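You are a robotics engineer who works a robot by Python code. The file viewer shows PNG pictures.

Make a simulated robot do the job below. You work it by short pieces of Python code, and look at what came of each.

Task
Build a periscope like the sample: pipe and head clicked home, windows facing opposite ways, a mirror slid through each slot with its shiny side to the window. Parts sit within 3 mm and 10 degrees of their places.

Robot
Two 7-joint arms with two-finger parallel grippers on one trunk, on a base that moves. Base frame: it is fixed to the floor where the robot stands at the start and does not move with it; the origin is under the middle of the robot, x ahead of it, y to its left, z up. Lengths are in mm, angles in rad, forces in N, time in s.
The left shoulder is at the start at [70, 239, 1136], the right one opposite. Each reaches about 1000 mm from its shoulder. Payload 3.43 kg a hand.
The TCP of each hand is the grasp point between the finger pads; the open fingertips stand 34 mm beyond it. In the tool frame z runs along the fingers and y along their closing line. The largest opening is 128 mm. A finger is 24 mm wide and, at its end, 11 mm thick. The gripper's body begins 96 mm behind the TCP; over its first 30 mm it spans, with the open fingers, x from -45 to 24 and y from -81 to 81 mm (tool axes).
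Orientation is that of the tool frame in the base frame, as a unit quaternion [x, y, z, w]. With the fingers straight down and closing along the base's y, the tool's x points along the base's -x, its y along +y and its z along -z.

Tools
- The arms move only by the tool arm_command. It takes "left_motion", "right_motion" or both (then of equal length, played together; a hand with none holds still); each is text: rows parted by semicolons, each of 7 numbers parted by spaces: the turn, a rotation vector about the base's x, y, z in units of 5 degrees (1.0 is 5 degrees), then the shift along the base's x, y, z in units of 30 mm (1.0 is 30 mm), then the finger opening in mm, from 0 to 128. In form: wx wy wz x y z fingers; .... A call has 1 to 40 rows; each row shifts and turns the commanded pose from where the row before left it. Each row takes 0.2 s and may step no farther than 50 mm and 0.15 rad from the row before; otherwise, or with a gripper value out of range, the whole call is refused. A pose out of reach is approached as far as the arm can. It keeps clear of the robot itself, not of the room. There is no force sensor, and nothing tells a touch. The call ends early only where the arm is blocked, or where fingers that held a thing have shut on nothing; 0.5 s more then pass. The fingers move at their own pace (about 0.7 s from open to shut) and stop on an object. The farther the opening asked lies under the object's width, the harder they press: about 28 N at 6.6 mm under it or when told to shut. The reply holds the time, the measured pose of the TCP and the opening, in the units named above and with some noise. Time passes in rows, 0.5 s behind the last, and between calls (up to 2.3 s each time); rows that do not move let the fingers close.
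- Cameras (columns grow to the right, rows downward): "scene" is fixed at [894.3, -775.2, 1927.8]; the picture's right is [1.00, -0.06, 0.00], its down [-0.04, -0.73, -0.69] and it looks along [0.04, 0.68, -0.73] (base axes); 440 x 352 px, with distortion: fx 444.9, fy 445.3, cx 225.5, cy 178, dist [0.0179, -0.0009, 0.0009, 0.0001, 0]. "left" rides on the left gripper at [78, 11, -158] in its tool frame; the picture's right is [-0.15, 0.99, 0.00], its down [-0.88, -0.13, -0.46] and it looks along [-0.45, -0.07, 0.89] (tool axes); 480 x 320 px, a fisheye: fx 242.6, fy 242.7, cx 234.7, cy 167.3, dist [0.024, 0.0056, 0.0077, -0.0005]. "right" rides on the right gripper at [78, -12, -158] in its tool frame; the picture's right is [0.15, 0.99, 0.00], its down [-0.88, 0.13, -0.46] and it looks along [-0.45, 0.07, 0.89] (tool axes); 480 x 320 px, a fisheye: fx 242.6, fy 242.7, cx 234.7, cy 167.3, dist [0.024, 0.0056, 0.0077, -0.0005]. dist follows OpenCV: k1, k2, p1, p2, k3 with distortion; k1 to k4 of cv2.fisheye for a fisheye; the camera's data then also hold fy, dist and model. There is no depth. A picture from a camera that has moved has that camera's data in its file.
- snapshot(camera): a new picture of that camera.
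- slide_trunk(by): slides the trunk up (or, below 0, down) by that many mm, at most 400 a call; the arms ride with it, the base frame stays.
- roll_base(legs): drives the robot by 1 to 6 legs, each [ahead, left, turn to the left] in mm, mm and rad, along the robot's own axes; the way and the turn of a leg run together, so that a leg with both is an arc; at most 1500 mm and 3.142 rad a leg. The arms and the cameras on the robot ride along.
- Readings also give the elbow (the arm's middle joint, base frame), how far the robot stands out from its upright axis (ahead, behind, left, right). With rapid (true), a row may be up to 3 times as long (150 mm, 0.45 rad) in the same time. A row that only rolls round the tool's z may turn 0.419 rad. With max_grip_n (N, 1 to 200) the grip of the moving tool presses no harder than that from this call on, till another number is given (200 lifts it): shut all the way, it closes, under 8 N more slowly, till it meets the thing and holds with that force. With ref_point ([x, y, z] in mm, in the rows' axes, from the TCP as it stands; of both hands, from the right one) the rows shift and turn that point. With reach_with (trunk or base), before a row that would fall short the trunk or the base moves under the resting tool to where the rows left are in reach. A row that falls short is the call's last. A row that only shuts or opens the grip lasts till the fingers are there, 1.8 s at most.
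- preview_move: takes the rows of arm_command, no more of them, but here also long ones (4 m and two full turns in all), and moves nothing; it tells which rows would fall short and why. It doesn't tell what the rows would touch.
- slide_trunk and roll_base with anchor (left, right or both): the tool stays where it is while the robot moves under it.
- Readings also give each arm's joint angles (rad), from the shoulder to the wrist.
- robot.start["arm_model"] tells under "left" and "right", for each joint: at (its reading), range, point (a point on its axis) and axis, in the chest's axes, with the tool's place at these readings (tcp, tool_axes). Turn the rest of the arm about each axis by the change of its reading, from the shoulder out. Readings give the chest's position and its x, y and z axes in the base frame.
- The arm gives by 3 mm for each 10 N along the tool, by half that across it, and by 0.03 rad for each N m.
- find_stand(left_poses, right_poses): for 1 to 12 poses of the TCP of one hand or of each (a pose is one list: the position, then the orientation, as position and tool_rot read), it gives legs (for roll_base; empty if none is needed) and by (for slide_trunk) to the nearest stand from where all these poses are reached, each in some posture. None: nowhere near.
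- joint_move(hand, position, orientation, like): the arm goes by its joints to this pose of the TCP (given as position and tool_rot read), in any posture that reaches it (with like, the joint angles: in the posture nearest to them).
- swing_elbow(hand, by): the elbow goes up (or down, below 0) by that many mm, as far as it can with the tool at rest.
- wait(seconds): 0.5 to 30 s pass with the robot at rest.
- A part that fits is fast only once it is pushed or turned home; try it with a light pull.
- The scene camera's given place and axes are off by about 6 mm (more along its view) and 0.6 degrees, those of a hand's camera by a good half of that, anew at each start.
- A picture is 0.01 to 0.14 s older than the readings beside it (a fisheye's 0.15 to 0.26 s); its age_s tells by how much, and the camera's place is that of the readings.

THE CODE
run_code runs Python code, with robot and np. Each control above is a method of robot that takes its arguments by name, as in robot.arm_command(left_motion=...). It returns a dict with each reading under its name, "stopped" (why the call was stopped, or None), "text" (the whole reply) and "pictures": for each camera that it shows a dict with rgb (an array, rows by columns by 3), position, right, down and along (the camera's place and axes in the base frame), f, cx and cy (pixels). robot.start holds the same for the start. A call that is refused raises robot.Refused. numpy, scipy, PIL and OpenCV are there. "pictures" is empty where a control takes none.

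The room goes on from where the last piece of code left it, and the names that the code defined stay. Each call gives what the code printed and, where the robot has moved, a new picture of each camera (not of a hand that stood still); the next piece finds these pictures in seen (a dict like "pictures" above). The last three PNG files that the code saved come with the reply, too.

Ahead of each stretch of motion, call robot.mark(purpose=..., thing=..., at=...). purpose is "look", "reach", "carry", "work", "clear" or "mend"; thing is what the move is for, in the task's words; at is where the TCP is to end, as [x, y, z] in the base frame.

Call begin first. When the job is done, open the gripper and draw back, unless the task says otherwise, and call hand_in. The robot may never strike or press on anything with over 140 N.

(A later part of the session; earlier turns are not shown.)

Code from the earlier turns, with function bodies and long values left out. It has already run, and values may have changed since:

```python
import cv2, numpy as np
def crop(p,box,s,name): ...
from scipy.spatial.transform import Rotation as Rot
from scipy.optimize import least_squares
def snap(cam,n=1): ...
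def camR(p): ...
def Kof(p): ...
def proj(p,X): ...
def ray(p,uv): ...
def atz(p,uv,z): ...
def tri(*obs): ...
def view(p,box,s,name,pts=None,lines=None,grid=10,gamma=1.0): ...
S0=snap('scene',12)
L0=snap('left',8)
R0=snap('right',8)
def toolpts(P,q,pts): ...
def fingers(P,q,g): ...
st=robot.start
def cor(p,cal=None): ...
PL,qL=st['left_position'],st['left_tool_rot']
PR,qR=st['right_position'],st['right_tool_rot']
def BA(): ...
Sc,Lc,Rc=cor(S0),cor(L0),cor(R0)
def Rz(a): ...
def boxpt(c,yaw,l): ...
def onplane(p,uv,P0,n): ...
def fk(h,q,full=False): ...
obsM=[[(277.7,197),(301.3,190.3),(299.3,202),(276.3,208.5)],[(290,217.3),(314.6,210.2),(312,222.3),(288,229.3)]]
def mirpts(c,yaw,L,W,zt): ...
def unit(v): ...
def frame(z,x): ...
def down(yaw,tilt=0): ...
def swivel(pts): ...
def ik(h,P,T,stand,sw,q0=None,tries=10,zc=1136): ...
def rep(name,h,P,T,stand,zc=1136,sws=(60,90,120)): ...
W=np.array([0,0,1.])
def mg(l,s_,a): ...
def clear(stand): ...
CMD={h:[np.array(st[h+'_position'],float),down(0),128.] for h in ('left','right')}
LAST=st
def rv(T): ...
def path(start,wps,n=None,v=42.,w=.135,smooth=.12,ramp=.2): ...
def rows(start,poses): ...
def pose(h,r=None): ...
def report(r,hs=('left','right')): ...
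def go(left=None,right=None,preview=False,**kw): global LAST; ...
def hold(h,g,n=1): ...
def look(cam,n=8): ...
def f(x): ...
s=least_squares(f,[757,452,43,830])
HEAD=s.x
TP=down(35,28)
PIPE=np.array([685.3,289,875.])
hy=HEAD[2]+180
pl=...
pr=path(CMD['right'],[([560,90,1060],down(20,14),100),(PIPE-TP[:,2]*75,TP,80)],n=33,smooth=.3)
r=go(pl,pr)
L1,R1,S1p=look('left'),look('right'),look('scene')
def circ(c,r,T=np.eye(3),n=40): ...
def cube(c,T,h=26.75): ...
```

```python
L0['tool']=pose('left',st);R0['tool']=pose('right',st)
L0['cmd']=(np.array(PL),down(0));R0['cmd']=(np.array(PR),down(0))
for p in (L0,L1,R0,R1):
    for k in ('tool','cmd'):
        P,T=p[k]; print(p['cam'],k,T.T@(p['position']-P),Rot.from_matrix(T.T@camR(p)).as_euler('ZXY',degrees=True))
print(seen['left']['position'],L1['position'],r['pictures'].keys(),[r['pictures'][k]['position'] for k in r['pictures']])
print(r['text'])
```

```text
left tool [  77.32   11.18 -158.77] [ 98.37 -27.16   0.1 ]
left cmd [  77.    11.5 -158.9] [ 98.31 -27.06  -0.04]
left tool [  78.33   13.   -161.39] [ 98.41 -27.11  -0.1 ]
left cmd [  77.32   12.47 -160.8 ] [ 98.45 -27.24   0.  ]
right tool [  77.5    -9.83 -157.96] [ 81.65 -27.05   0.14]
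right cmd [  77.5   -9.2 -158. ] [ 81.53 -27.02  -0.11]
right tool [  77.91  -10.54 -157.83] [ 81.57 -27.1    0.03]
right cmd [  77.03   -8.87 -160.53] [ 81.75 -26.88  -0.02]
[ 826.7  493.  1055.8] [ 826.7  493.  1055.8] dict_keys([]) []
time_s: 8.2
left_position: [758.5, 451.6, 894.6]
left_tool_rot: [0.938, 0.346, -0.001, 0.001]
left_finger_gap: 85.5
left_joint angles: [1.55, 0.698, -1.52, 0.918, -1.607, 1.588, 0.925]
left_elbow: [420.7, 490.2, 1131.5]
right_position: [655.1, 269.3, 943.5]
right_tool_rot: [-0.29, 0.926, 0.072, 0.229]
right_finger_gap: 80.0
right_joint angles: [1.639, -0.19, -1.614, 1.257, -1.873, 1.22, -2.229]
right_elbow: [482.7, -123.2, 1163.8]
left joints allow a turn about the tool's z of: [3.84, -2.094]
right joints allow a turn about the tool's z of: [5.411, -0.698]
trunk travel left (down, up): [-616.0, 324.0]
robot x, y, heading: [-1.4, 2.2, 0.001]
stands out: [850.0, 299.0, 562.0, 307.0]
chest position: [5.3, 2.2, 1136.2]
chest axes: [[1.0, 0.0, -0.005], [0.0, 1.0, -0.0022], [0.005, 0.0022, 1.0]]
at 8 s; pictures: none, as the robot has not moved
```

```python
MOUNT={'left':(np.array([77.7,11.4,-158.2]),Rot.from_euler('ZXY',[98.42,-27.08,0],degrees=True).as_matrix()),
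       'right':(np.array([77.7,-11.6,-158.2]),Rot.from_euler('ZXY',[81.58,-27.08,0],degrees=True).as_matrix())}
def Rv(d): return cv2.Rodrigues(np.radians(np.array(d,float)))[0]
PAR={};PRI={};OBS={};PICS={}
def par(n,v,s): PAR[n]=np.atleast_1d(np.array(v,float)).copy(); PRI[n]=(PAR[n].copy(),np.ones(len(PAR[n]))*np.array(s,float))
def reg(name,p):
    p['name']=name; PICS[name]=p
    if p['cam']!='scene':
        m,Rm=MOUNT[p['cam']]; Tc=camR(p)@Rm.T; Pc=p['position']-Tc@m
        p['P']=(Pc+p['tool'][0]+p['cmd'][0])/3; p['T']=Rot.from_matrix([Tc,p['tool'][1],p['cmd'][1]]).mean([1,1,.6]).as_matrix()
        par('n_'+name,np.zeros(6),[.6]*3+[.09]*3)
    return p
def tool(p,A=PAR):
    n=A['n_'+p['name']]; return p['P']+n[:3],Rv(n[3:])@p['T']
def C(p,A=PAR):
    c=A['cal_'+p['cam']]; q=dict(p)
    if p['cam']=='scene': R=camR(p); o=p['position']
    else:
        P,T=tool(p,A); m,Rm=MOUNT[p['cam']]; R=T@Rm; o=P+T@m
    q['position']=o+R@c[:3]; q['right'],q['down'],q['along']=(R@Rv(c[3:])).T; return q
def intool(p,pts,A=PAR): P,T=tool(p,A); return P+np.array(pts,float)@T.T
def opts(key,p,fn,uv,s=.5):
    uv=np.array(uv,float); OBS[p['name']+':'+key]=lambda A:((proj(C(p,A),fn(A))-uv)/s).ravel()
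def curve_res(q,uv):
    a,b=q[:-1],q[1:]; d=b-a; L=(d*d).sum(1)+1e-12
    t=np.clip(((uv[:,None]-a)*d).sum(2)/L,0,1); e=uv[:,None]-(a+t[...,None]*d); k=(e*e).sum(2).argmin(1); i=np.arange(len(uv))
    return (d[k,0]*e[i,k,1]-d[k,1]*e[i,k,0])/np.sqrt(L[k])
def ocurve(key,p,fn,uv,s=.5):
    uv=np.array(uv,float); OBS[p['name']+':'+key]=lambda A:curve_res(proj(C(p,A),fn(A)),uv)/s
class Tr(dict):
    def __getitem__(s,k): s.used.add(k); return dict.__getitem__(s,k)
SD={}
def solve(show=None,it=6,bad=1.6):
    global COV,IDX
    names=list(PAR); IDX={}; i=0
    for n in names: IDX[n]=slice(i,i+len(PAR[n])); i+=len(PAR[n])
    for _ in range(it):
        H=np.zeros((i,i)); g=np.zeros(i); rms={}
        for n in names:
            m,s=PRI[n]; k=np.arange(i)[IDX[n]]; H[k,k]+=1/s**2; g[k]+=(PAR[n]-m)/s**2
        for key,f in OBS.items():
            A=Tr(PAR); A.used=set(); r0=f(A); rms[key]=r0; cols=[];J=[]
            for n in A.used:
                for j in range(len(PAR[n])):
                    B=dict(PAR); B[n]=PAR[n].copy(); B[n][j]+=1e-3; J.append((f(B)-r0)/1e-3); cols.append(IDX[n].start+j)
            J=np.array(J).T; w=1/np.maximum(1,np.abs(r0)/1.5); H[np.ix_(cols,cols)]+=J.T@(J*w[:,None]); g[cols]+=J.T@(r0*w)
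        dx=-np.linalg.solve(H,g)
        for n in names: PAR[n]=PAR[n]+dx[IDX[n]]
        if np.abs(dx).max()<.01: break
    COV=np.linalg.inv(H); sd=np.sqrt(np.diag(COV))
    for n in names:
        SD[n]=sd[IDX[n]]
        if (show is None and not n.startswith('n_')) or (show and n in show): print(n,PAR[n],'+-',SD[n])
    print('rms',np.sqrt(np.mean(np.concatenate(list(rms.values()))**2)))
    for k,v in rms.items():
        if np.sqrt(np.mean(v**2))>bad: print('  bad',k,v[:16])
par('cal_scene',np.zeros(6),[4,4,7,.5,.5,.5]); par('cal_left',np.zeros(6),[2,2,3,.3,.3,.3]); par('cal_right',np.zeros(6),[2,2,3,.3,.3,.3])
for n,p in dict(S0=S0,L0=L0,R0=R0,L1=L1,R1=R1,S1=S1p).items(): reg(n,p)
par('zt',756,30); par('cL',[486,463],50); par('cR',[618,-117],50)
par('samp',[847,282,-37.5],30); par('foot',[923,49.5,6.35],30); par('head0',[760,452,42],30); par('pipe0',[685,289],30); par('rack',[1173,110,17,45,12],30)
par('plate',[59.5,65,8],5); par('h',26.75,5); par('zf',37,20); par('spig',20,10); par('pipe',[130,23.5,20.5,20,24],[20,5,5,5,8]) # length, socket R out, R in, shaft R, socket length
par('sock',[20,24,20.5],8); par('zh',277,30); par('mir',[85.5,60,3],[10,10,1]); par('fing',[12,34],[.3,.5])
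def cb(c,yaw,l,A): return boxpt(c,yaw,np.array(l,float)*A['h'][0])
def plate(o,l): return lambda A:boxpt([*A[o][:2],A['zt'][0]],A[o][2],np.array(l,float)*A['plate'])
def fcube(o,l): return lambda A:cb([*A[o][:2],A['zt'][0]+A['zf'][0]+A['h'][0]],A[o][2],l,A)
def shead(l): return lambda A:cb([*A['samp'][:2],A['zt'][0]+A['zh'][0]-A['h'][0]],A['samp'][2],l,A)
def head0(l): return lambda A:cb([*A['head0'][:2],A['zt'][0]+A['spig'][0]+A['h'][0]],A['head0'][2],l,A)
def rackm(sg,l): return lambda A:boxpt([*A['rack'][:2],A['zt'][0]+A['rack'][4]+A['mir'][1]/2],A['rack'][2],np.array(l,float)*A['mir'][[0,2,1]]/2+[0,sg*A['rack'][3],0])
def tips(p,g): return lambda A:intool(p,np.array([[1,-1,1],[-1,-1,1],[1,1,1],[-1,1,1]])*[A['fing'][0],g/2,A['fing'][1]],A)
tc=lambda A:[[*A['cL'],A['zt'][0]],[*A['cR'],A['zt'][0]]]
ptop=lambda A:[[*A['pipe0'],A['zt'][0]+A['pipe'][0]]]
opts('tl',S0,lambda A:intool(L0,[[0,-74,34],[0,64,34]],A),[(97.6,144.2),(103.3,115.3)],.5)
opts('tr',S0,lambda A:intool(R0,[[0,-74,34],[0,64,34]],A),[(50.8,234.2),(62.1,189.7)],.5)
opts('tips',L0,tips(L0,128),[(159,143.3),(165.3,166),(305.6,123.8),(306.6,148.5)],.6)
opts('tips',R0,tips(R0,128),[(160,121.3),(159.7,146),(308,141),(301.7,164.3)],.6)
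opts('tips',L1,tips(L1,85.2),[(181.7,139.8),(187.5,162.8),(281,126.2),(283,150.8)],.6)
opts('tips',R1,lambda A:tips(R1,80)(A)[2:],[(282.3,137.3),(276.8,161.2)],.6)
opts('tc',S0,tc,[(98.2,150.7),(116.7,287.3)],.5);opts('tc',L0,tc,[(311,47.5),(55.5,159)],1);opts('tc',R0,tc,[(433,121.5),(205,131.3)],1)
for p,uv,s in [(S0,(144.4,156.6),.3),(L0,(225.7,199.8),.5),(R0,(384,207.5),1)]: opts('pt',p,ptop,[uv],s)
ocurve('pout',R1,lambda A:circ(ptop(A)[0],A['pipe'][1],n=100),[(206.2,136.5),(255.2,139),(232,155),(230,121.3)],.4)
ocurve('pin',R1,lambda A:circ(ptop(A)[0],A['pipe'][2],n=100),[(210.3,136.5),(251.3,139),(232,151.8),(230,124.3)],.4)
ocurve('pbot',R1,lambda A:circ([*A['pipe0'],A['zt'][0]],A['pipe'][3],n=100),[(237.5,56.3),(223,67),(252.2,68)],.6)
opts('plate',S0,plate('foot',[[-1,1,1],[1,1,1],[1,-1,1],[-1,-1,1]]),[(197.7,220.5),(233.8,215.8),(241,248.5),(203,253.8)],.3)
opts('splate',S0,plate('samp',[[-1,-1,1],[1,-1,1],[1,1,1]]),[(169.7,185.5),(197,199.7),(218.6,177)],.3)
opts('plate',R1,plate('foot',[[-1,-1,1],[-1,-1,0],[-1,1,1],[-1,1,0],[1,1,1]]),[(11.2,51),(16,47.8),(75,80.7),(78.3,76.8),(68.3,124.2)],.5)
opts('splate',R1,plate('samp',[[1,-1,1],[1,-1,0],[-1,-1,1],[-1,-1,0],[-1,1,1]]),[(122.3,107.5),(124.7,103.3),(189,95.8),(190.2,91.2),(211,151)],.5)
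opts('splate',L1,plate('samp',[[-1,1,0],[-1,1,1],[1,1,1]]),[(324,103.2),(326.8,105.8),(404.3,82.3)],.6)
opts('plate',L1,plate('foot',[[1,1,0],[1,1,1]]),[(466,131),(469,133)],.7)
opts('fc',S0,fcube('foot',[[-1,-1,-1],[1,-1,-1]]),[(211.7,237.2),(228.7,235)],.3)
opts('fc',R1,fcube('foot',[[-1,-1,-1],[-1,1,-1],[1,1,-1],[1,1,1]]),[(19.3,84),(45.8,96.3),(45.5,115.8),(30,139.5)],.5)
opts('sc',S0,fcube('samp',[[1,-1,-1],[1,1,-1],[-1,-1,1]]),[(195.5,183),(204.7,174),(182.2,165.7)],.35)
opts('sc',L1,fcube('samp',[[-1,1,-1],[-1,-1,-1],[-1,-1,1],[1,1,1]]),[(364,131.7),(368,169),(390,190),(426.3,134)],.7)
opts('sh',S0,shead([[-1,-1,1],[1,-1,1],[1,1,1],[-1,1,1],[1,-1,-1],[1,1,-1]]),[(178.3,123.5),(192.3,130.3),(202.8,121.3),(189,114.7),(193,143.2),(203.3,133.8)],.3)
opts('h0',S0,head0([(-1,1,1),(-1,-1,1),(1,1,1),(1,-1,-1)]),[(159.3,135.5),(168.7,142.4),(170.5,129),(180.7,146.7)],.35)
opts('h0',L0,head0([(-1,1,1),(-1,-1,1),(1,1,1),(-1,1,-1),(-1,-1,-1)]),[(321.5,187.5),(301.3,204),(337.5,202),(313.5,173),(294.5,189.5)],.7)
opts('h0',L1,head0([(1,1,1),(1,-1,1),(-1,-1,1),(-1,1,1)]),[(201.6,110.6),(258,104.3),(261.7,155.8),(210,160.8)],.5)
opts('h0',R1,head0([(-1,-1,-1),(1,-1,1)]),[(263.5,145.5),(258,188)],.7)
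stop=lambda A:[*A['foot'][:2],A['zt'][0]+A['zf'][0]+2*A['h'][0]+A['sock'][0]]
opts('sock',S0,lambda A:[stop(A)],[(218.6,214.5)],.3)
ocurve('sock',R1,lambda A:circ(stop(A),A['sock'][2],n=100),[(0,124.7),(10,128.5),(19.3,140),(8,137)],.5)
ocurve('socko',R1,lambda A:circ(stop(A),A['sock'][1],n=100),[(0,122.5),(21.7,141),(17,144.7),(6,138.7)],.5)
ocurve('socki',S0,lambda A:circ(stop(A),A['sock'][2],n=100),[(211.8,214.5),(225.4,214.5)],.3)
q4=[[-1,0,1],[1,0,1],[1,0,-1],[-1,0,-1]]
opts('mA',S0,rackm(1,q4),obsM[0],.35);opts('mB',S0,rackm(-1,q4),obsM[1],.35)
q3=[[-1,0,-1],[-1,0,1],[1,0,1]]
opts('mA',R1,rackm(1,q3),[(70.7,160),(61.5,179.5),(67.3,194.8)],.6);opts('mB',R1,rackm(-1,q3),[(40.3,149),(29.3,168.7),(38.7,185.5)],.6)
solve()
```

```text
cal_scene [-5.87  4.38  0.66 -0.48  0.1  -0.43] +- [2.54 2.64 3.02 0.1  0.09 0.1 ]
cal_left [ 1.53  1.48 -1.08 -0.03  0.1  -0.45] +- [0.58 0.7  0.73 0.17 0.14 0.12]
cal_right [-0.28  2.72  0.82 -0.11  0.32  0.35] +- [0.57 0.59 0.76 0.14 0.13 0.11]
zt [762.38] +- [0.98]
cL [486.69 460.77] +- [1.33 1.64]
cR [ 618.09 -116.05] +- [1.34 1.47]
samp [845.81 278.77 -37.16] +- [0.63 0.61 0.22]
foot [920.78  45.95   6.27] +- [0.91 0.87 0.25]
head0 [759.39 451.8   39.05] +- [0.56 0.56 0.36]
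pipe0 [685.5 288.9] +- [0.67 0.59]
rack [1170.86  114.43   17.3    44.71    4.67] +- [1.37 1.26 0.38 0.39 1.18]
plate [58.96 63.5  10.92] +- [0.26 0.27 0.6 ]
h [26.55] +- [0.11]
zf [38.23] +- [0.63]
spig [16.57] +- [0.83]
pipe [127.1   24.13  20.07  20.    24.  ] +- [0.9  0.26 0.25 0.56 8.  ]
sock [20.32 24.74 19.97] +- [0.59 0.6  0.45]
zh [275.84] +- [1.07]
mir [85.61 59.22  3.  ] +- [0.84 0.94 1.  ]
fing [11.5  33.77] +- [0.14 0.47]
rms 0.67343816259641
  bad R1:sock [ 0.36 -1.14  0.07 -3.66]
at 8 s; pictures: none, as the robot has not moved
```

```python
ocurve('sock',R1,lambda A:circ(stop(A),A['sock'][2],n=100),[(0,124.7),(10,128.5),(19.3,140)],.5)
PIPE=np.array([685.5,288.9,877.]); HG=np.array([759.4,451.8,820.]); hy=219.1
robot.mark(purpose='reach',thing='pipe (right hand) and head (left hand)',at=PIPE.tolist())
pl=path(CMD['left'],[(HG,down(hy),78)],n=5); pr=path(CMD['right'],[(PIPE,TP,72)],n=5)
pl+=[(pl[-1][0],pl[-1][1],g) for g in (66,0,0,0)]; pr+=[(pr[-1][0],pr[-1][1],g) for g in (60,0,0,0)]
r=go(pl,pr)
L2,R2=reg('L2',look('left')),reg('R2',look('right'))
def pipelines(c,T=np.eye(3),A=PAR):
    l,ro,ri,rs,ls=A['pipe']; c=np.array(c,float); z=T[:,2]
    return [circ(c,rs,T),circ(c+z*l,ro,T),circ(c+z*l,ri,T),circ(c+z*(l-ls),ro,T)]
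view(C(L2),(160,110,320,240),7,'a.png',lines=cube(head0([0,0,0])(PAR),Rz(PAR['head0'][2]),PAR['h'][0]))
view(C(R2),(160,60,320,240),6,'b.png',lines=pipelines([*PAR['pipe0'],PAR['zt'][0]]))
```

```text
t 11.0 stopped None
left [759.  449.9 820.7] err [-0.4 -1.9  0.7] rot err deg [-0.08  0.22  0.16] gap 53.7 q [1.443, 0.688, -1.527, 0.897, -1.627, 1.478, 0.894] elb [418.1, 484.0, 1092.1]
right [684.3 289.2 877.4] err [-1.2  0.3  0.4] rot err deg [-0.12  0.18 -0.11] gap 47.1 q [1.539, -0.271, -1.667, 1.047, -1.902, 1.121, -2.335] elb [473.6, -93.2, 1120.1]
at 11 s; pictures: scene, right, left, a.png, b.png
```

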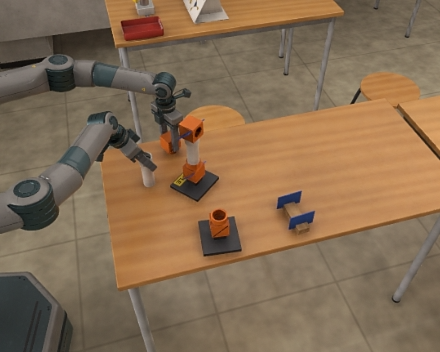

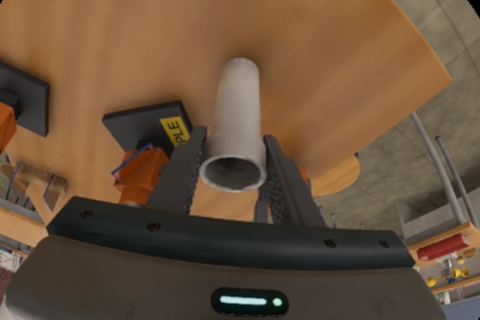

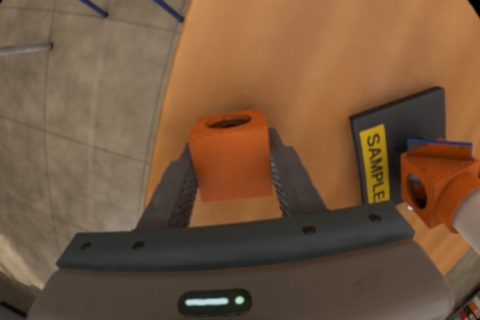

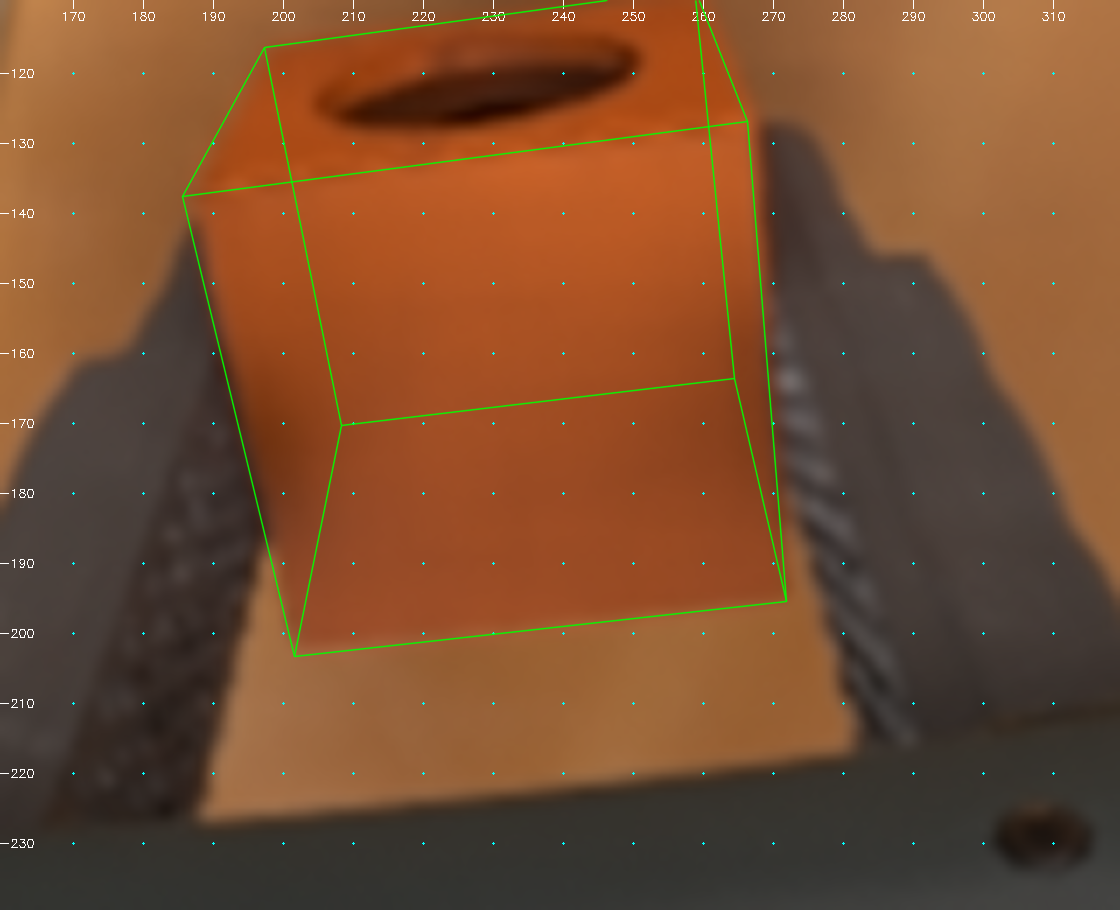

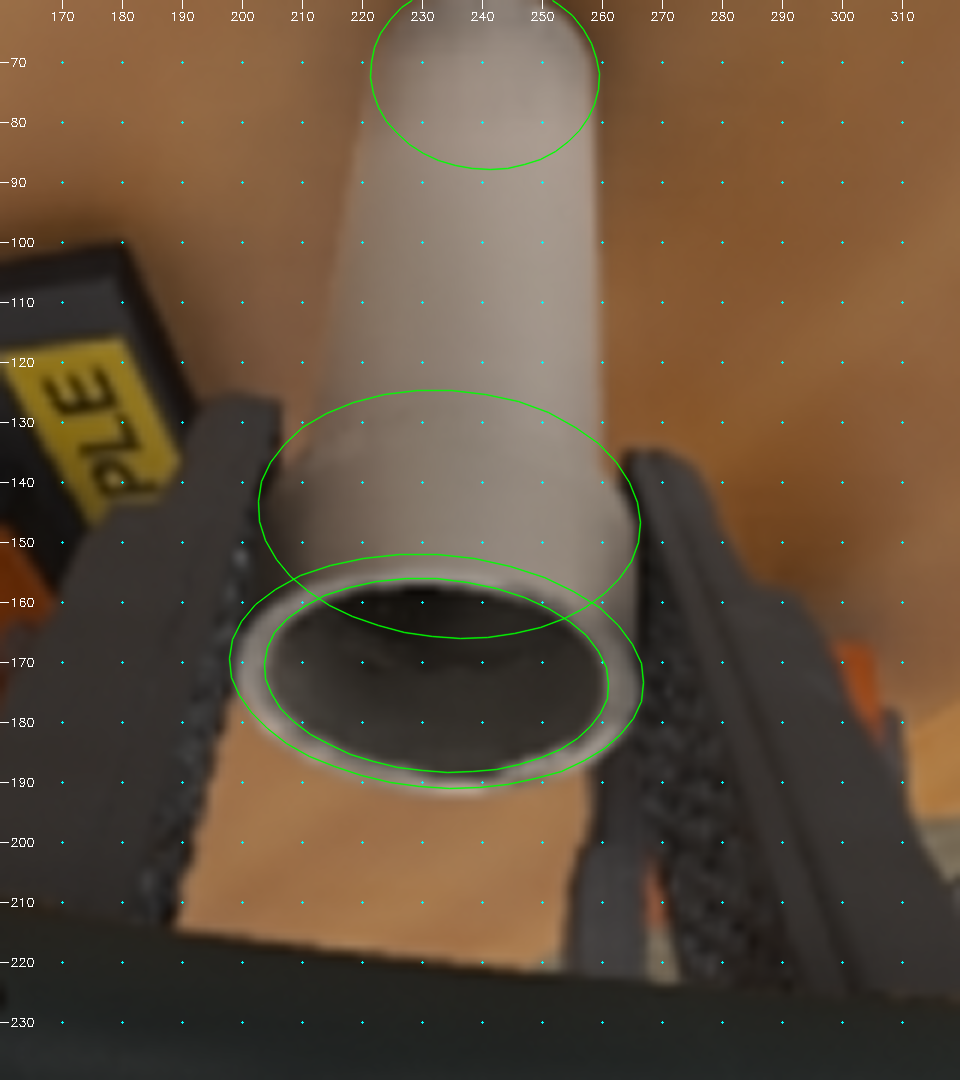

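```python
S2=np.array([522,-414,69.])
def toRobot(P,T,S): Rb=Rz(S[2]); return Rb.T@(np.array(P,float)-[S[0],S[1],0]),Rb.T@T
Pr,Tr_=toRobot([915,10,1030],down(88,28),S2); Pl,Tl=toRobot([670,50,1050],down(276),S2)
print(Pr,Pl)
pr=path(CMD['right'],[([680,283,935],TP,0),([590,90,1015],down(28,28),0),(Pr,Tr_,0)],n=18)
pl=path(CMD['left'],[([752,452,885],down(219),0),([580,350,1010],down(214),0),(Pl,Tl,0)],n=18)
go(pl,pr,preview=True)
```

```text
[ 536.68 -214.95 1030.  ] [ 486.22   28.11 1050.  ]
18 rows: every row is in reach
at 11 s; pictures: scene
```

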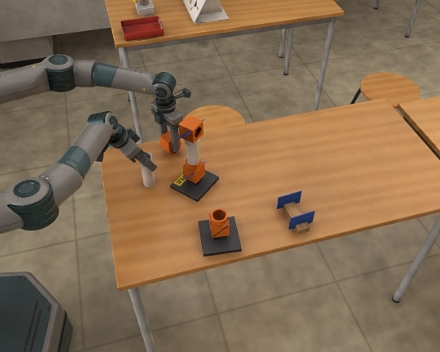

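```python
print(min(np.linalg.norm(a[0]-b[0]) for a,b in zip(pl,pr)))
robot.mark(purpose='carry',thing='pipe (right hand) and head (left hand)',at=[920.8,46,1000])
r=go(pl,pr)
print(r['stands out'])
L3,R3=reg('L3',look('left')),reg('R3',look('right'))
```

```text
188.06880536139906
t 14.4 stopped stopped in row 14 (left hand): the held thing left the tool; the commanded pose is now the measured one
left [ 517.   144.1 1036.4] err [ 30.78 115.99 -13.6 ] rot err deg [-0.08 -0.14  2.32] gap 0.1 q [1.78, 0.63, -1.447, 2.005, -1.314, 1.719, 1.92] elb [424.5, 464.7, 1217.2]
right [ 555.4 -101.4 1025.7] err [ 18.72 113.55  -4.3 ] rot err deg [-0.24  0.37  3.18] gap 47.1 q [1.806, 0.67, -1.536, 2.231, -1.768, 1.421, -1.934] elb [415.9, -477.0, 1217.5]
time_s: 14.4
left_position: [517.0, 144.1, 1036.4]
left_tool_rot: [0.967, 0.253, 0.001, 0.001]
left_finger_gap: 0.1
left_joint angles: [1.78, 0.63, -1.447, 2.005, -1.314, 1.719, 1.92]
left_elbow: [424.5, 464.7, 1217.2]
right_position: [555.4, -101.4, 1025.7]
right_tool_rot: [-0.187, 0.953, 0.045, 0.234]
right_finger_gap: 47.1
right_joint angles: [1.806, 0.67, -1.536, 2.231, -1.768, 1.421, -1.934]
right_elbow: [415.9, -477.0, 1217.5]
left joints allow a turn about the tool's z of: [4.887, -1.047]
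right joints allow a turn about the tool's z of: [5.061, -1.047]
trunk travel left (down, up): [-617.0, 323.0]
robot x, y, heading: [-1.4, 2.3, 0.001]
stands out: [613.0, 299.0, 538.0, 548.0]
chest position: [4.7, 1.5, 1135.7]
chest axes: [[1.0, 0.0001, -0.0043], [-0.0001, 1.0, -0.0007], [0.0043, 0.0007, 1.0]]
stopped in row 14 (left hand): the held thing left the tool; the commanded pose is now the measured one
[613.0, 299.0, 538.0, 548.0]
at 15 s; pictures: scene, right, left
```

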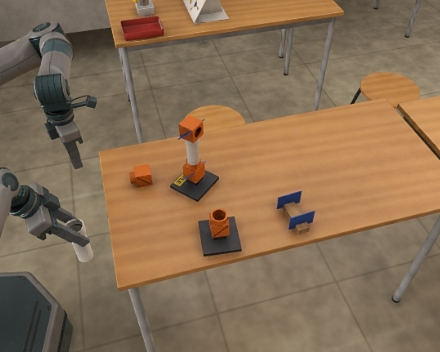

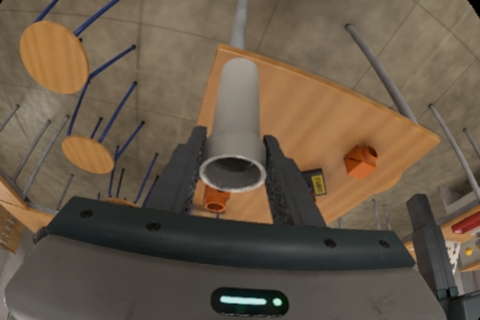

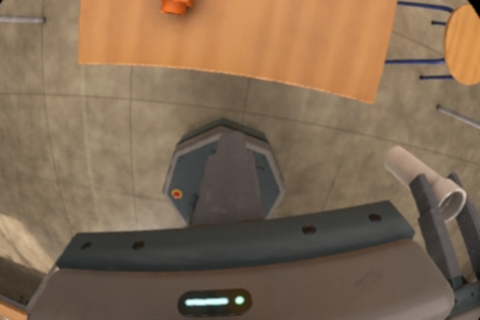

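```python
for h,p in (('left',L3),('right',R3)):
    m,Rm=MOUNT[h]; Tc=camR(p)@Rm.T; Pc=p['position']-Tc@m
    P,T=pose(h); CMD[h]=[(P+Pc)/2,Rot.from_matrix([T,Tc]).mean().as_matrix(),0.]; p['cmd']=(CMD[h][0].copy(),CMD[h][1].copy()); reg(p['name'],p)
S3=reg('S3',look('scene',12))
view(S3,(120,155,165,195),20,'a.png',grid=5,gamma=.8)
view(R3,(335,135,390,185),18,'b.png',grid=5,gamma=.8)
view(L3,(150,0,205,30),18,'c.png',grid=5,gamma=.8)
print(tri((C(S3),(143,175)),(C(R3),(359,161))))
```

```text
(array([667.6 , 301.53, 784.39]), [2.438918149507697, 2.4389181495077445])
at 15 s; pictures: a.png, b.png, c.png
```

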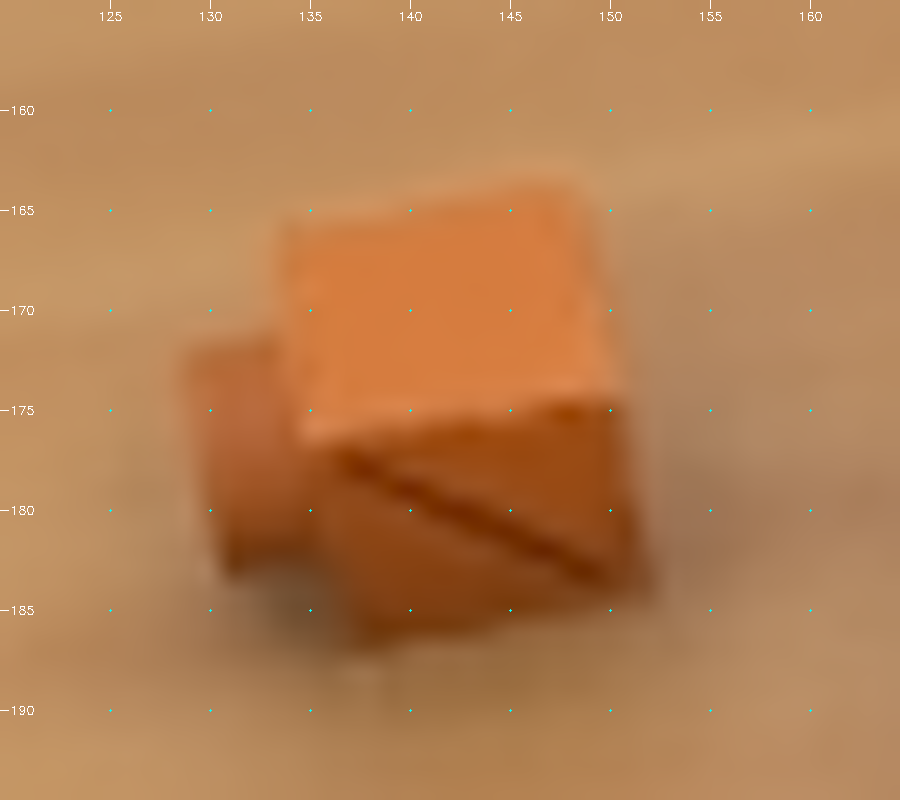

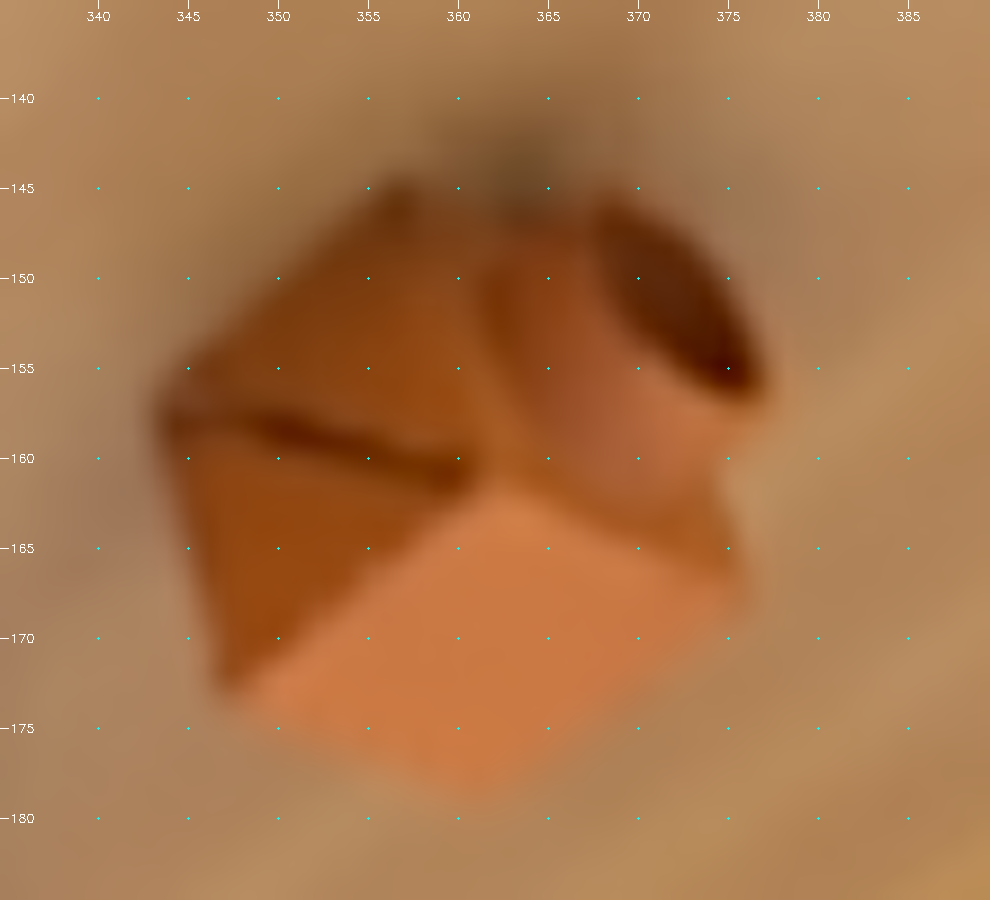

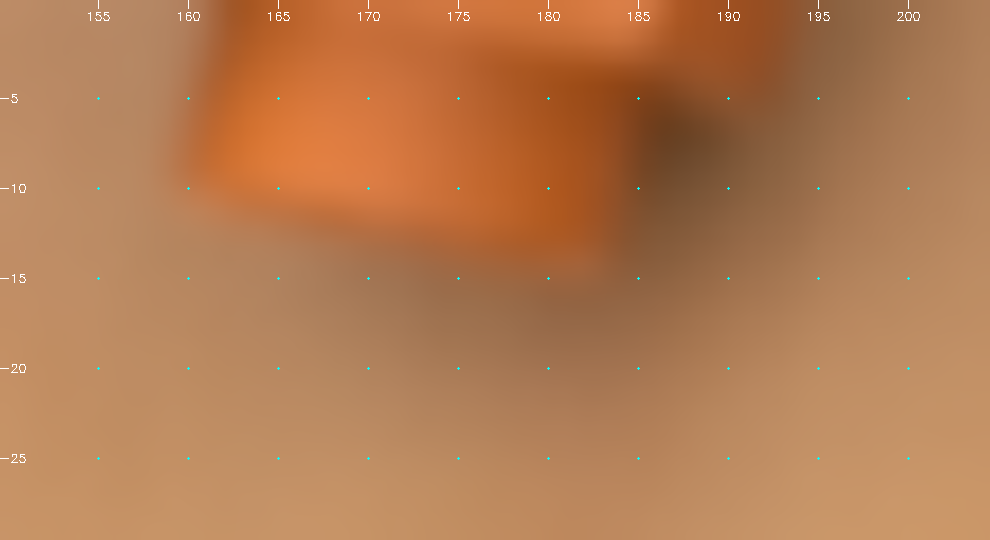

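```python
th=np.radians(69); R2_=Rz(69)[:2,:2]; c=np.linalg.solve(np.eye(2)-R2_,np.array([520,-416])-[-1.4,2.3]); leg=[float(th*c[1]),float(-th*c[0]),float(th)]; print(c,leg)
robot.mark(purpose='carry',thing='pipe',at=[920.8,46,1000])
r=robot.roll_base(legs=[leg]); LAST=r; print(r['text'])
def resync(h):
    p=snap(h,1); m,Rm=MOUNT[h]; Tc=camR(p)@Rm.T; Pc=p['position']-Tc@m
    P,T=pose(h); CMD[h]=[(P+Pc)/2,Rot.from_matrix([T,Tc]).mean().as_matrix(),CMD[h][2]]
resync('left');resync('right')
L4,R4,S4=reg('L4',look('left')),reg('R4',look('right')),reg('S4',look('scene'))
```

```text
[565.02 170.17] [204.93287656183375, -680.4348396556925, 1.2042771838760873]
time_s: 18.3
left_position: [588.0, 106.9, 1036.5]
left_tool_rot: [0.661, 0.751, 0.001, 0.001]
left_finger_gap: 0.1
left_joint angles: [1.78, 0.63, -1.445, 2.007, -1.314, 1.717, 1.918]
left_elbow: [253.7, 146.9, 1218.1]
right_position: [829.9, 49.0, 1026.3]
right_tool_rot: [0.688, -0.685, -0.169, -0.168]
right_finger_gap: 47.1
right_joint angles: [1.806, 0.67, -1.536, 2.232, -1.766, 1.421, -1.934]
right_elbow: [1126.7, -221.0, 1220.0]
trunk travel left (down, up): [-617.0, 323.0]
robot x, y, heading: [524.4, -425.0, 1.184]
stands out: [613.0, 299.0, 536.0, 550.0]
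chest position: [527.0, -420.7, 1136.5]
chest axes: [[0.3758, 0.9267, -0.0047], [-0.9267, 0.3758, 0.0014], [0.003, 0.0038, 1.0]]
cut short: leg 1
at 18 s; pictures: scene, right, left
```

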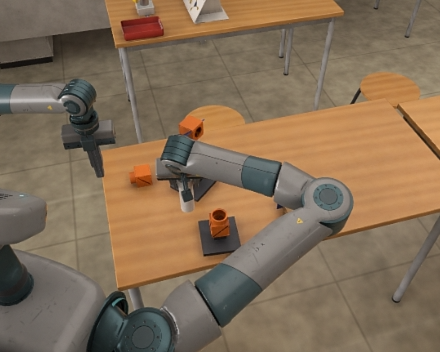

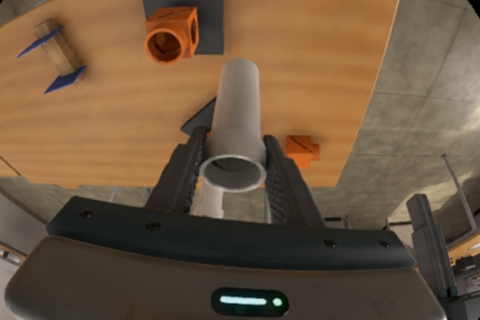

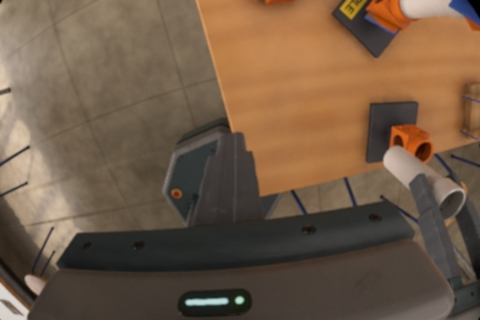

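```python
print(r['stopped'],{k:v for k,v in r.items() if 'cut' in k})
def footlines(A=PAR):
    c=fcube('foot',[0,0,0])(A); T=Rz(A['foot'][2])
    return cube(c,T,A['h'][0])+[circ(stop(A),A['sock'][1]),circ(stop(A),A['sock'][2]),plate('foot',[[-1,-1,1],[1,-1,1],[1,1,1],[-1,1,1],[-1,-1,1]])(A)]
view(C(R4),(130,0,280,110),8,'a.png',lines=footlines(),gamma=.8)
view(C(L4),(345,85,480,230),7,'b.png',lines=footlines(),gamma=.8)
view(C(L4),(150,100,400,240),5,'c.png',pts=proj(C(L4),[[870,-517,0],[959,-836,0],[1194,-430,0],[*PAR['cR'],762]]),gamma=.8)
for box in [(195,235,245,260),(330,90,420,140)]:
    x0,y0,x1,y1=box; a=S0['rgbf'][y0:y1,x0:x1].mean(2); b=S4['rgbf'][y0:y1,x0:x1].mean(2)
    print(cv2.findTransformECC(a,b,np.eye(2,3,dtype=np.float32),cv2.MOTION_TRANSLATION)[1][:,2])
```

```text
None {'cut short': 'leg 1'}
[-0.45 -0.24]
[ 0.01 -0.06]
at 18 s; pictures: a.png, b.png, c.png
```

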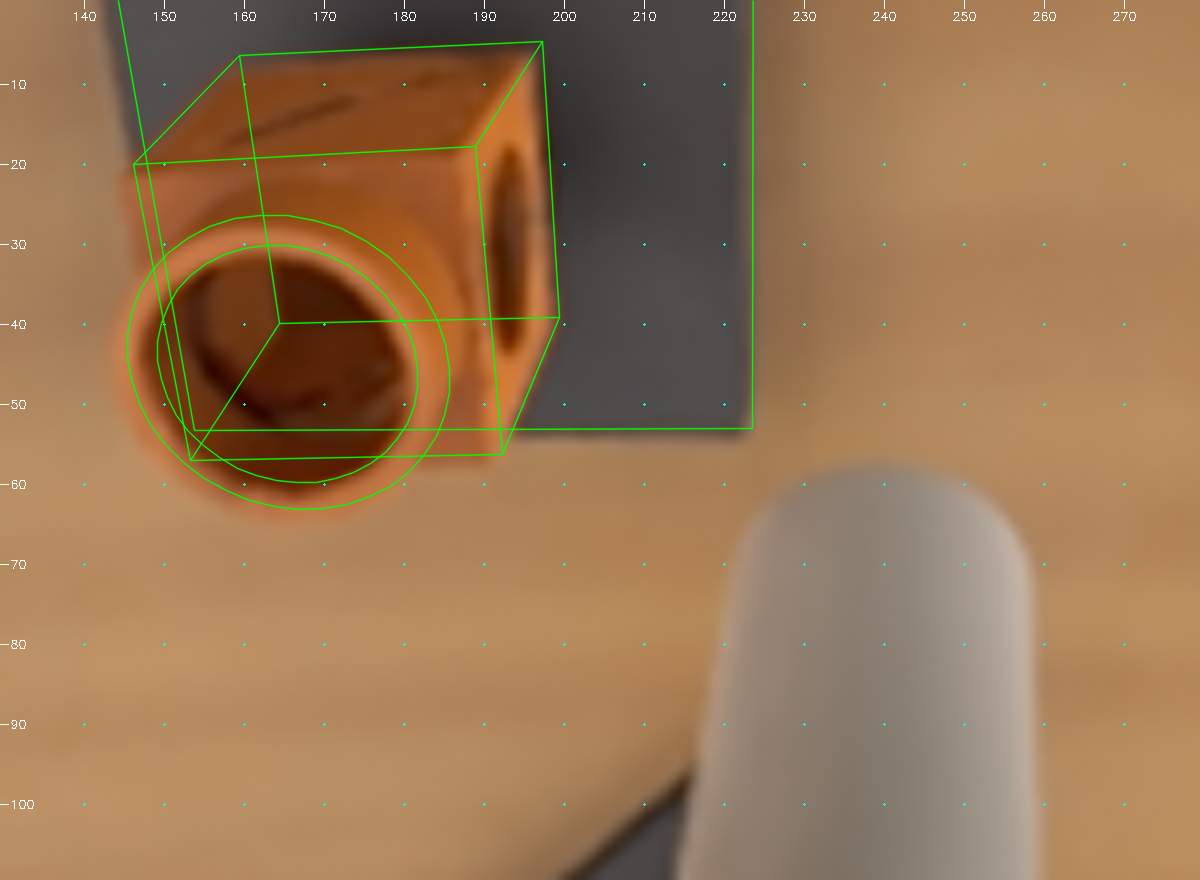

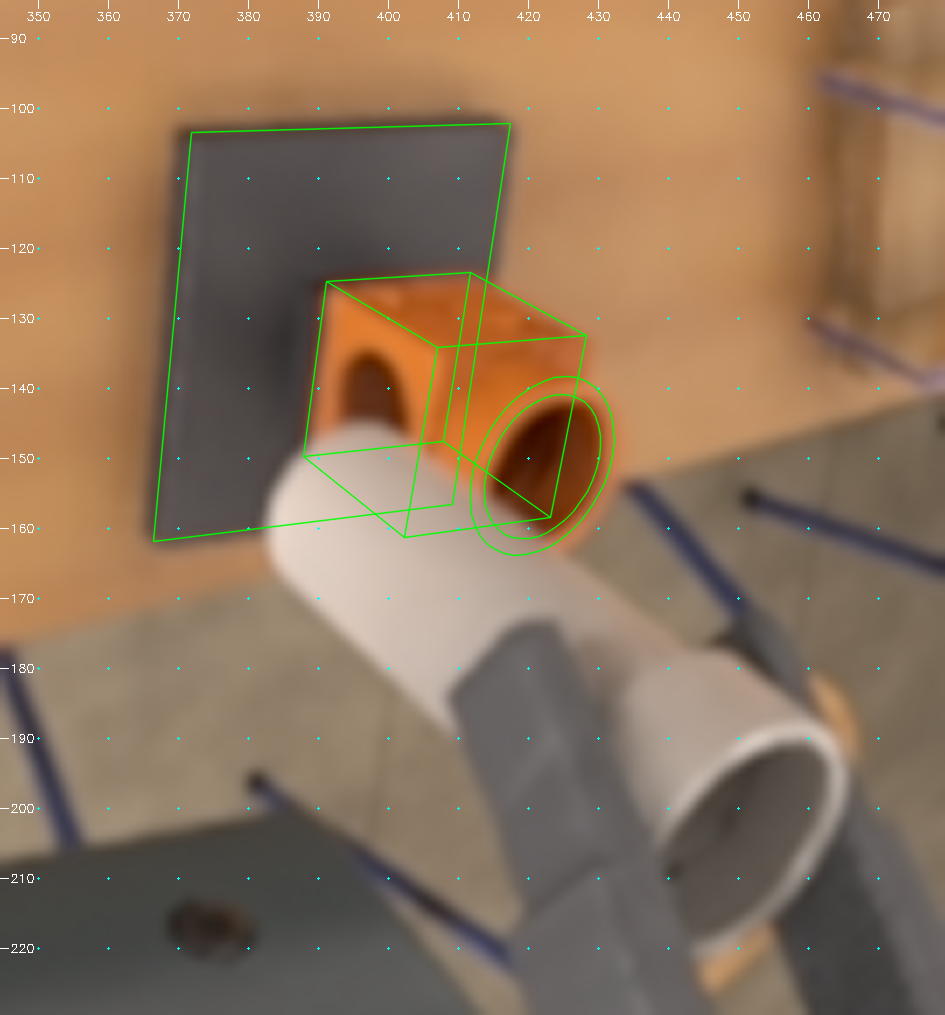

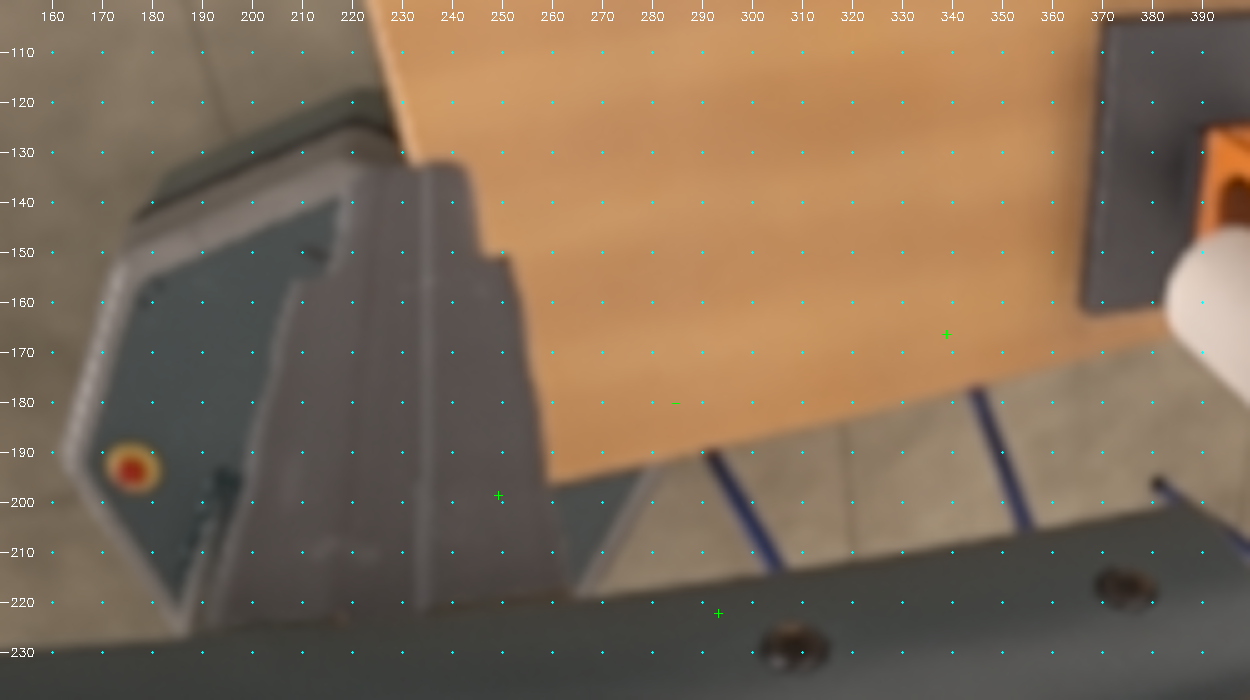

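```python
from scipy.ndimage import map_coordinates, gaussian_filter
def samp_img(p,uv):
    im=p['rgbf']; return np.stack([map_coordinates(im[...,k],[uv[...,1],uv[...,0]],order=3,mode='nearest') for k in range(3)],-1)
def edges(p,X,rng=2.,step=3.,thr=5.,trim=2.,shift=(0,0),mask=None):
    q=proj(C(p),X)+shift; s=np.r_[0,np.cumsum(np.linalg.norm(np.diff(q,axis=0),axis=1))]
    if s[-1]<2*trim+1: return np.zeros((0,2))
    ss=np.linspace(trim,s[-1]-trim,max(2,int((s[-1]-2*trim)/step)+1)); I=lambda x:np.stack([np.interp(x,s,q[:,k]) for k in (0,1)],-1)
    c=I(ss); t=I(ss+.5)-I(ss-.5); t/=np.linalg.norm(t,axis=1)[:,None]; n=np.c_[-t[:,1],t[:,0]]
    o=np.arange(-rng-.5,rng+.51,.1); uv=c[:,None,None]+o[None,:,None,None]*n[:,None,None]+np.array([-1,0,1])[None,None,:,None]*t[:,None,None]
    v=samp_img(p,uv).mean(2); g=np.linalg.norm(v[:,10:]-v[:,:-10],axis=2); oo=o[5:-5]; out=[]
    H_,W_=p['rgbf'].shape[:2]
    for i in range(len(c)):
        gi=g[i]; pk=[k for k in range(1,len(gi)-1) if gi[k]>=gi[k-1] and gi[k]>gi[k+1] and gi[k]>max(thr,.35*gi.max())]
        if not pk: continue
        k=max(pk,key=lambda k:gi[k]*np.exp(-(oo[k]/rng)**2)); e=c[i]+oo[k]*n[i]
        if 2<e[0]<W_-3 and 2<e[1]<H_-3 and (mask is None or mask(e)): out.append(e)
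    return np.array(out).reshape(-1,2)
AUTO={};EP={}
def auto(key,p,fn,s=.6,**kw): AUTO[p['name']+':'+key]=(key,p,fn,s,kw)
def detect(names,**over):
    for k,(key,p,fn,s,kw) in AUTO.items():
        if p['name'] in names:
            e=edges(p,fn(PAR),**{**kw,**over}); EP[k]=e
            if len(e): ocurve(key,p,fn,e,s*max(1,np.sqrt(len(e)/6)))
            else: OBS.pop(k,None)
def show(p,box,sc,name,extra=[],**kw):
    ks=[k for k in AUTO if AUTO[k][1] is p]
    view(C(p),box,sc,name,pts=np.concatenate([EP[k] for k in ks if k in EP]+[np.zeros((0,2))]),lines=[AUTO[k][2](PAR) for k in ks]+extra,**kw)
def seg(fn,a=0,b=1): 
    def f(A):
        X=np.array(fn(A)); return X[0]+np.linspace(a,b,7)[:,None]*(X[1]-X[0])
    return f
def arc(c,r,T,a0,a1):
    a=np.radians(np.linspace(a0,a1,int(abs(a1-a0)/5)+2)); return np.array(c)+r*(np.cos(a)[:,None]*T[:,0]+np.sin(a)[:,None]*T[:,1])
def facing(p,c,z,A): return frame(z,C(p,A)['position']-c)   # x toward the camera
def sil(p,c,z,r,l0,l1,sg,A):
    T=facing(p,c,z,A); d=(C(p,A)['position']-c)@T[:,0]; a=np.arccos(r/d); o=c+r*(np.cos(a)*T[:,0]+sg*np.sin(a)*T[:,1])
    return o+np.linspace(l0,l1,7)[:,None]*z
# pipe in hand: offset of pipe top in a level frame fixed to the tool, and tilt
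LV=down(0,28).T
par('pin',[0,0,12.5,0,0],[3,.3,3,.4,1.5])
def hpipe(pr_,A,key='pin'):
    P,T=tool(pr_,A); B=T@LV; x=A[key]; z=B@Rv([x[3],x[4],0])[:,2]; top=P+B@x[:3]; return top-z*A['pipe'][0],z
def pipe_obs(p,pr_,top=True,l1=85,key='pin',bot=True,l0=8):
    def f(l,ri,a0,a1):
        def g(A):
            c,z=hpipe(pr_,A,key); return arc(c+z*A['pipe'][0]*l,A['pipe'][ri],facing(p,c,z,A),a0,a1)
        return g
    if bot: auto('pb',p,f(0,3,-65,65))
    if top: auto('pti',p,f(1,2,0,360) if p is pr_ else f(1,2,30,200)); auto('pto',p,f(1,1,110,250) if p is pr_ else f(1,1,100,170))
    for sg in (-1,1): auto('ps%d'%sg,p,lambda A,sg=sg:sil(p,*hpipe(pr_,A,key),A['pipe'][3],l0,l1,sg,A))
def sock_obs(p,a0=0,a1=360,o0=100,o1=260,**kw):
    auto('si',p,lambda A:arc(stop(A),A['sock'][2],facing(p,np.array(stop(A)),W,A),a0,a1),**kw)
    auto('so',p,lambda A:arc(stop(A),A['sock'][1],facing(p,np.array(stop(A)),W,A),o0,o1),**kw)
def box_obs(p,key,mk,es,**kw):
    for i,e in enumerate(es): auto(key+str(i),p,seg(mk(e[:2]),*e[2:]),**kw)
FP=lambda l:plate('foot',l); FC=lambda l:fcube('foot',l)
opts('fc',R4,FC([[1,-1,1],[-1,-1,-1],[-1,1,1]]),[(144.2,21),(196,6),(190.8,57.5)],.7)
opts('fp',R4,FP([[-1,1,1]]),[(222.7,54.3)],.7)
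opts('fp',L4,FP([[-1,1,0],[1,1,1],[-1,-1,1]]),[(369.3,102.5),(417.7,101.7),(366.8,162.8)],.8)
pipe_obs(R4,R4); detect(['R4']); solve(['pin'])
sock_obs(R4); sock_obs(L4,mask=lambda e:e[1]<143+.68*(e[0]-400)-1.5)
box_obs(R4,'fp',FP,[([-1,1,1],[1,1,1],0,.3),([-1,1,1],[-1,-1,1],0,.6),([1,1,1],[1,-1,1],.5,.75)])
box_obs(R4,'fc',FC,[([-1,-1,-1],[1,-1,-1]),([-1,-1,-1],[-1,1,-1]),([1,-1,-1],[1,-1,1],0,.8),([-1,1,-1],[-1,1,1],0,.7),([-1,-1,1],[-1,1,1])])
box_obs(L4,'fp',FP,[([-1,1,0],[-1,-1,0]),([-1,1,0],[1,1,0]),([1,1,1],[1,-1,1],0,.35),([-1,-1,1],[1,-1,1],0,.3)])
box_obs(L4,'fc',FC,[([-1,1,-1],[-1,-1,-1],0,.8),([-1,1,-1],[1,1,-1]),([1,1,-1],[1,1,1],.2,1)])
pipe_obs(L4,R4,top=False,l1=50)
detect(['R4','L4']); solve([]); detect(['R4','L4'],rng=1.3); solve()
show(R4,(130,0,280,200),6,'a.png'); show(L4,(345,85,480,230),7,'b.png')
```

```text
pin [ 0.98 -0.15 11.77 -0.29 -0.44] +- [1.09 0.23 0.78 0.17 0.37]
rms 0.5528303684162097
rms 0.5617781521561123
  bad L4:so [-2.51 -2.07 -2.12 -2.31]
cal_scene [-4.16  3.33 -1.49 -0.49  0.06 -0.5 ] +- [2.36 2.55 2.41 0.1  0.09 0.09]
cal_left [ 1.74  1.66 -1.55 -0.    0.06 -0.55] +- [0.5  0.59 0.69 0.14 0.11 0.1 ]
cal_right [-0.07  3.23  0.65  0.02  0.3   0.32] +- [0.47 0.53 0.7  0.12 0.11 0.09]
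zt [762.5] +- [0.83]
cL [486.26 460.66] +- [1.31 1.6 ]
cR [ 618.43 -116.36] +- [1.27 1.38]
samp [846.13 279.02 -37.07] +- [0.48 0.53 0.21]
foot [921.64  45.98   6.63] +- [0.59 0.62 0.19]
head0 [759.35 452.01  39.14] +- [0.52 0.53 0.35]
pipe0 [685.22 288.89] +- [0.58 0.54]
rack [1171.9   114.89   17.41   44.77    4.98] +- [1.05 1.03 0.38 0.39 1.13]
plate [59.33 63.86 11.51] +- [0.19 0.21 0.53]
h [26.56] +- [0.09]
zf [38.62] +- [0.52]
spig [16.72] +- [0.75]
pipe [128.05  24.24  20.04  20.17  24.  ] +- [0.65 0.23 0.2  0.14 8.  ]
sock [20.61 24.77 20.11] +- [0.47 0.34 0.24]
zh [276.52] +- [0.95]
mir [85.78 59.25  3.  ] +- [0.83 0.94 1.  ]
fing [11.51 33.65] +- [0.14 0.46]
pin [ 2.17 -0.09 11.14 -0.25 -0.36] +- [0.78 0.23 0.63 0.17 0.35]
rms 0.4932231426984867
at 18 s; pictures: a.png, b.png
```

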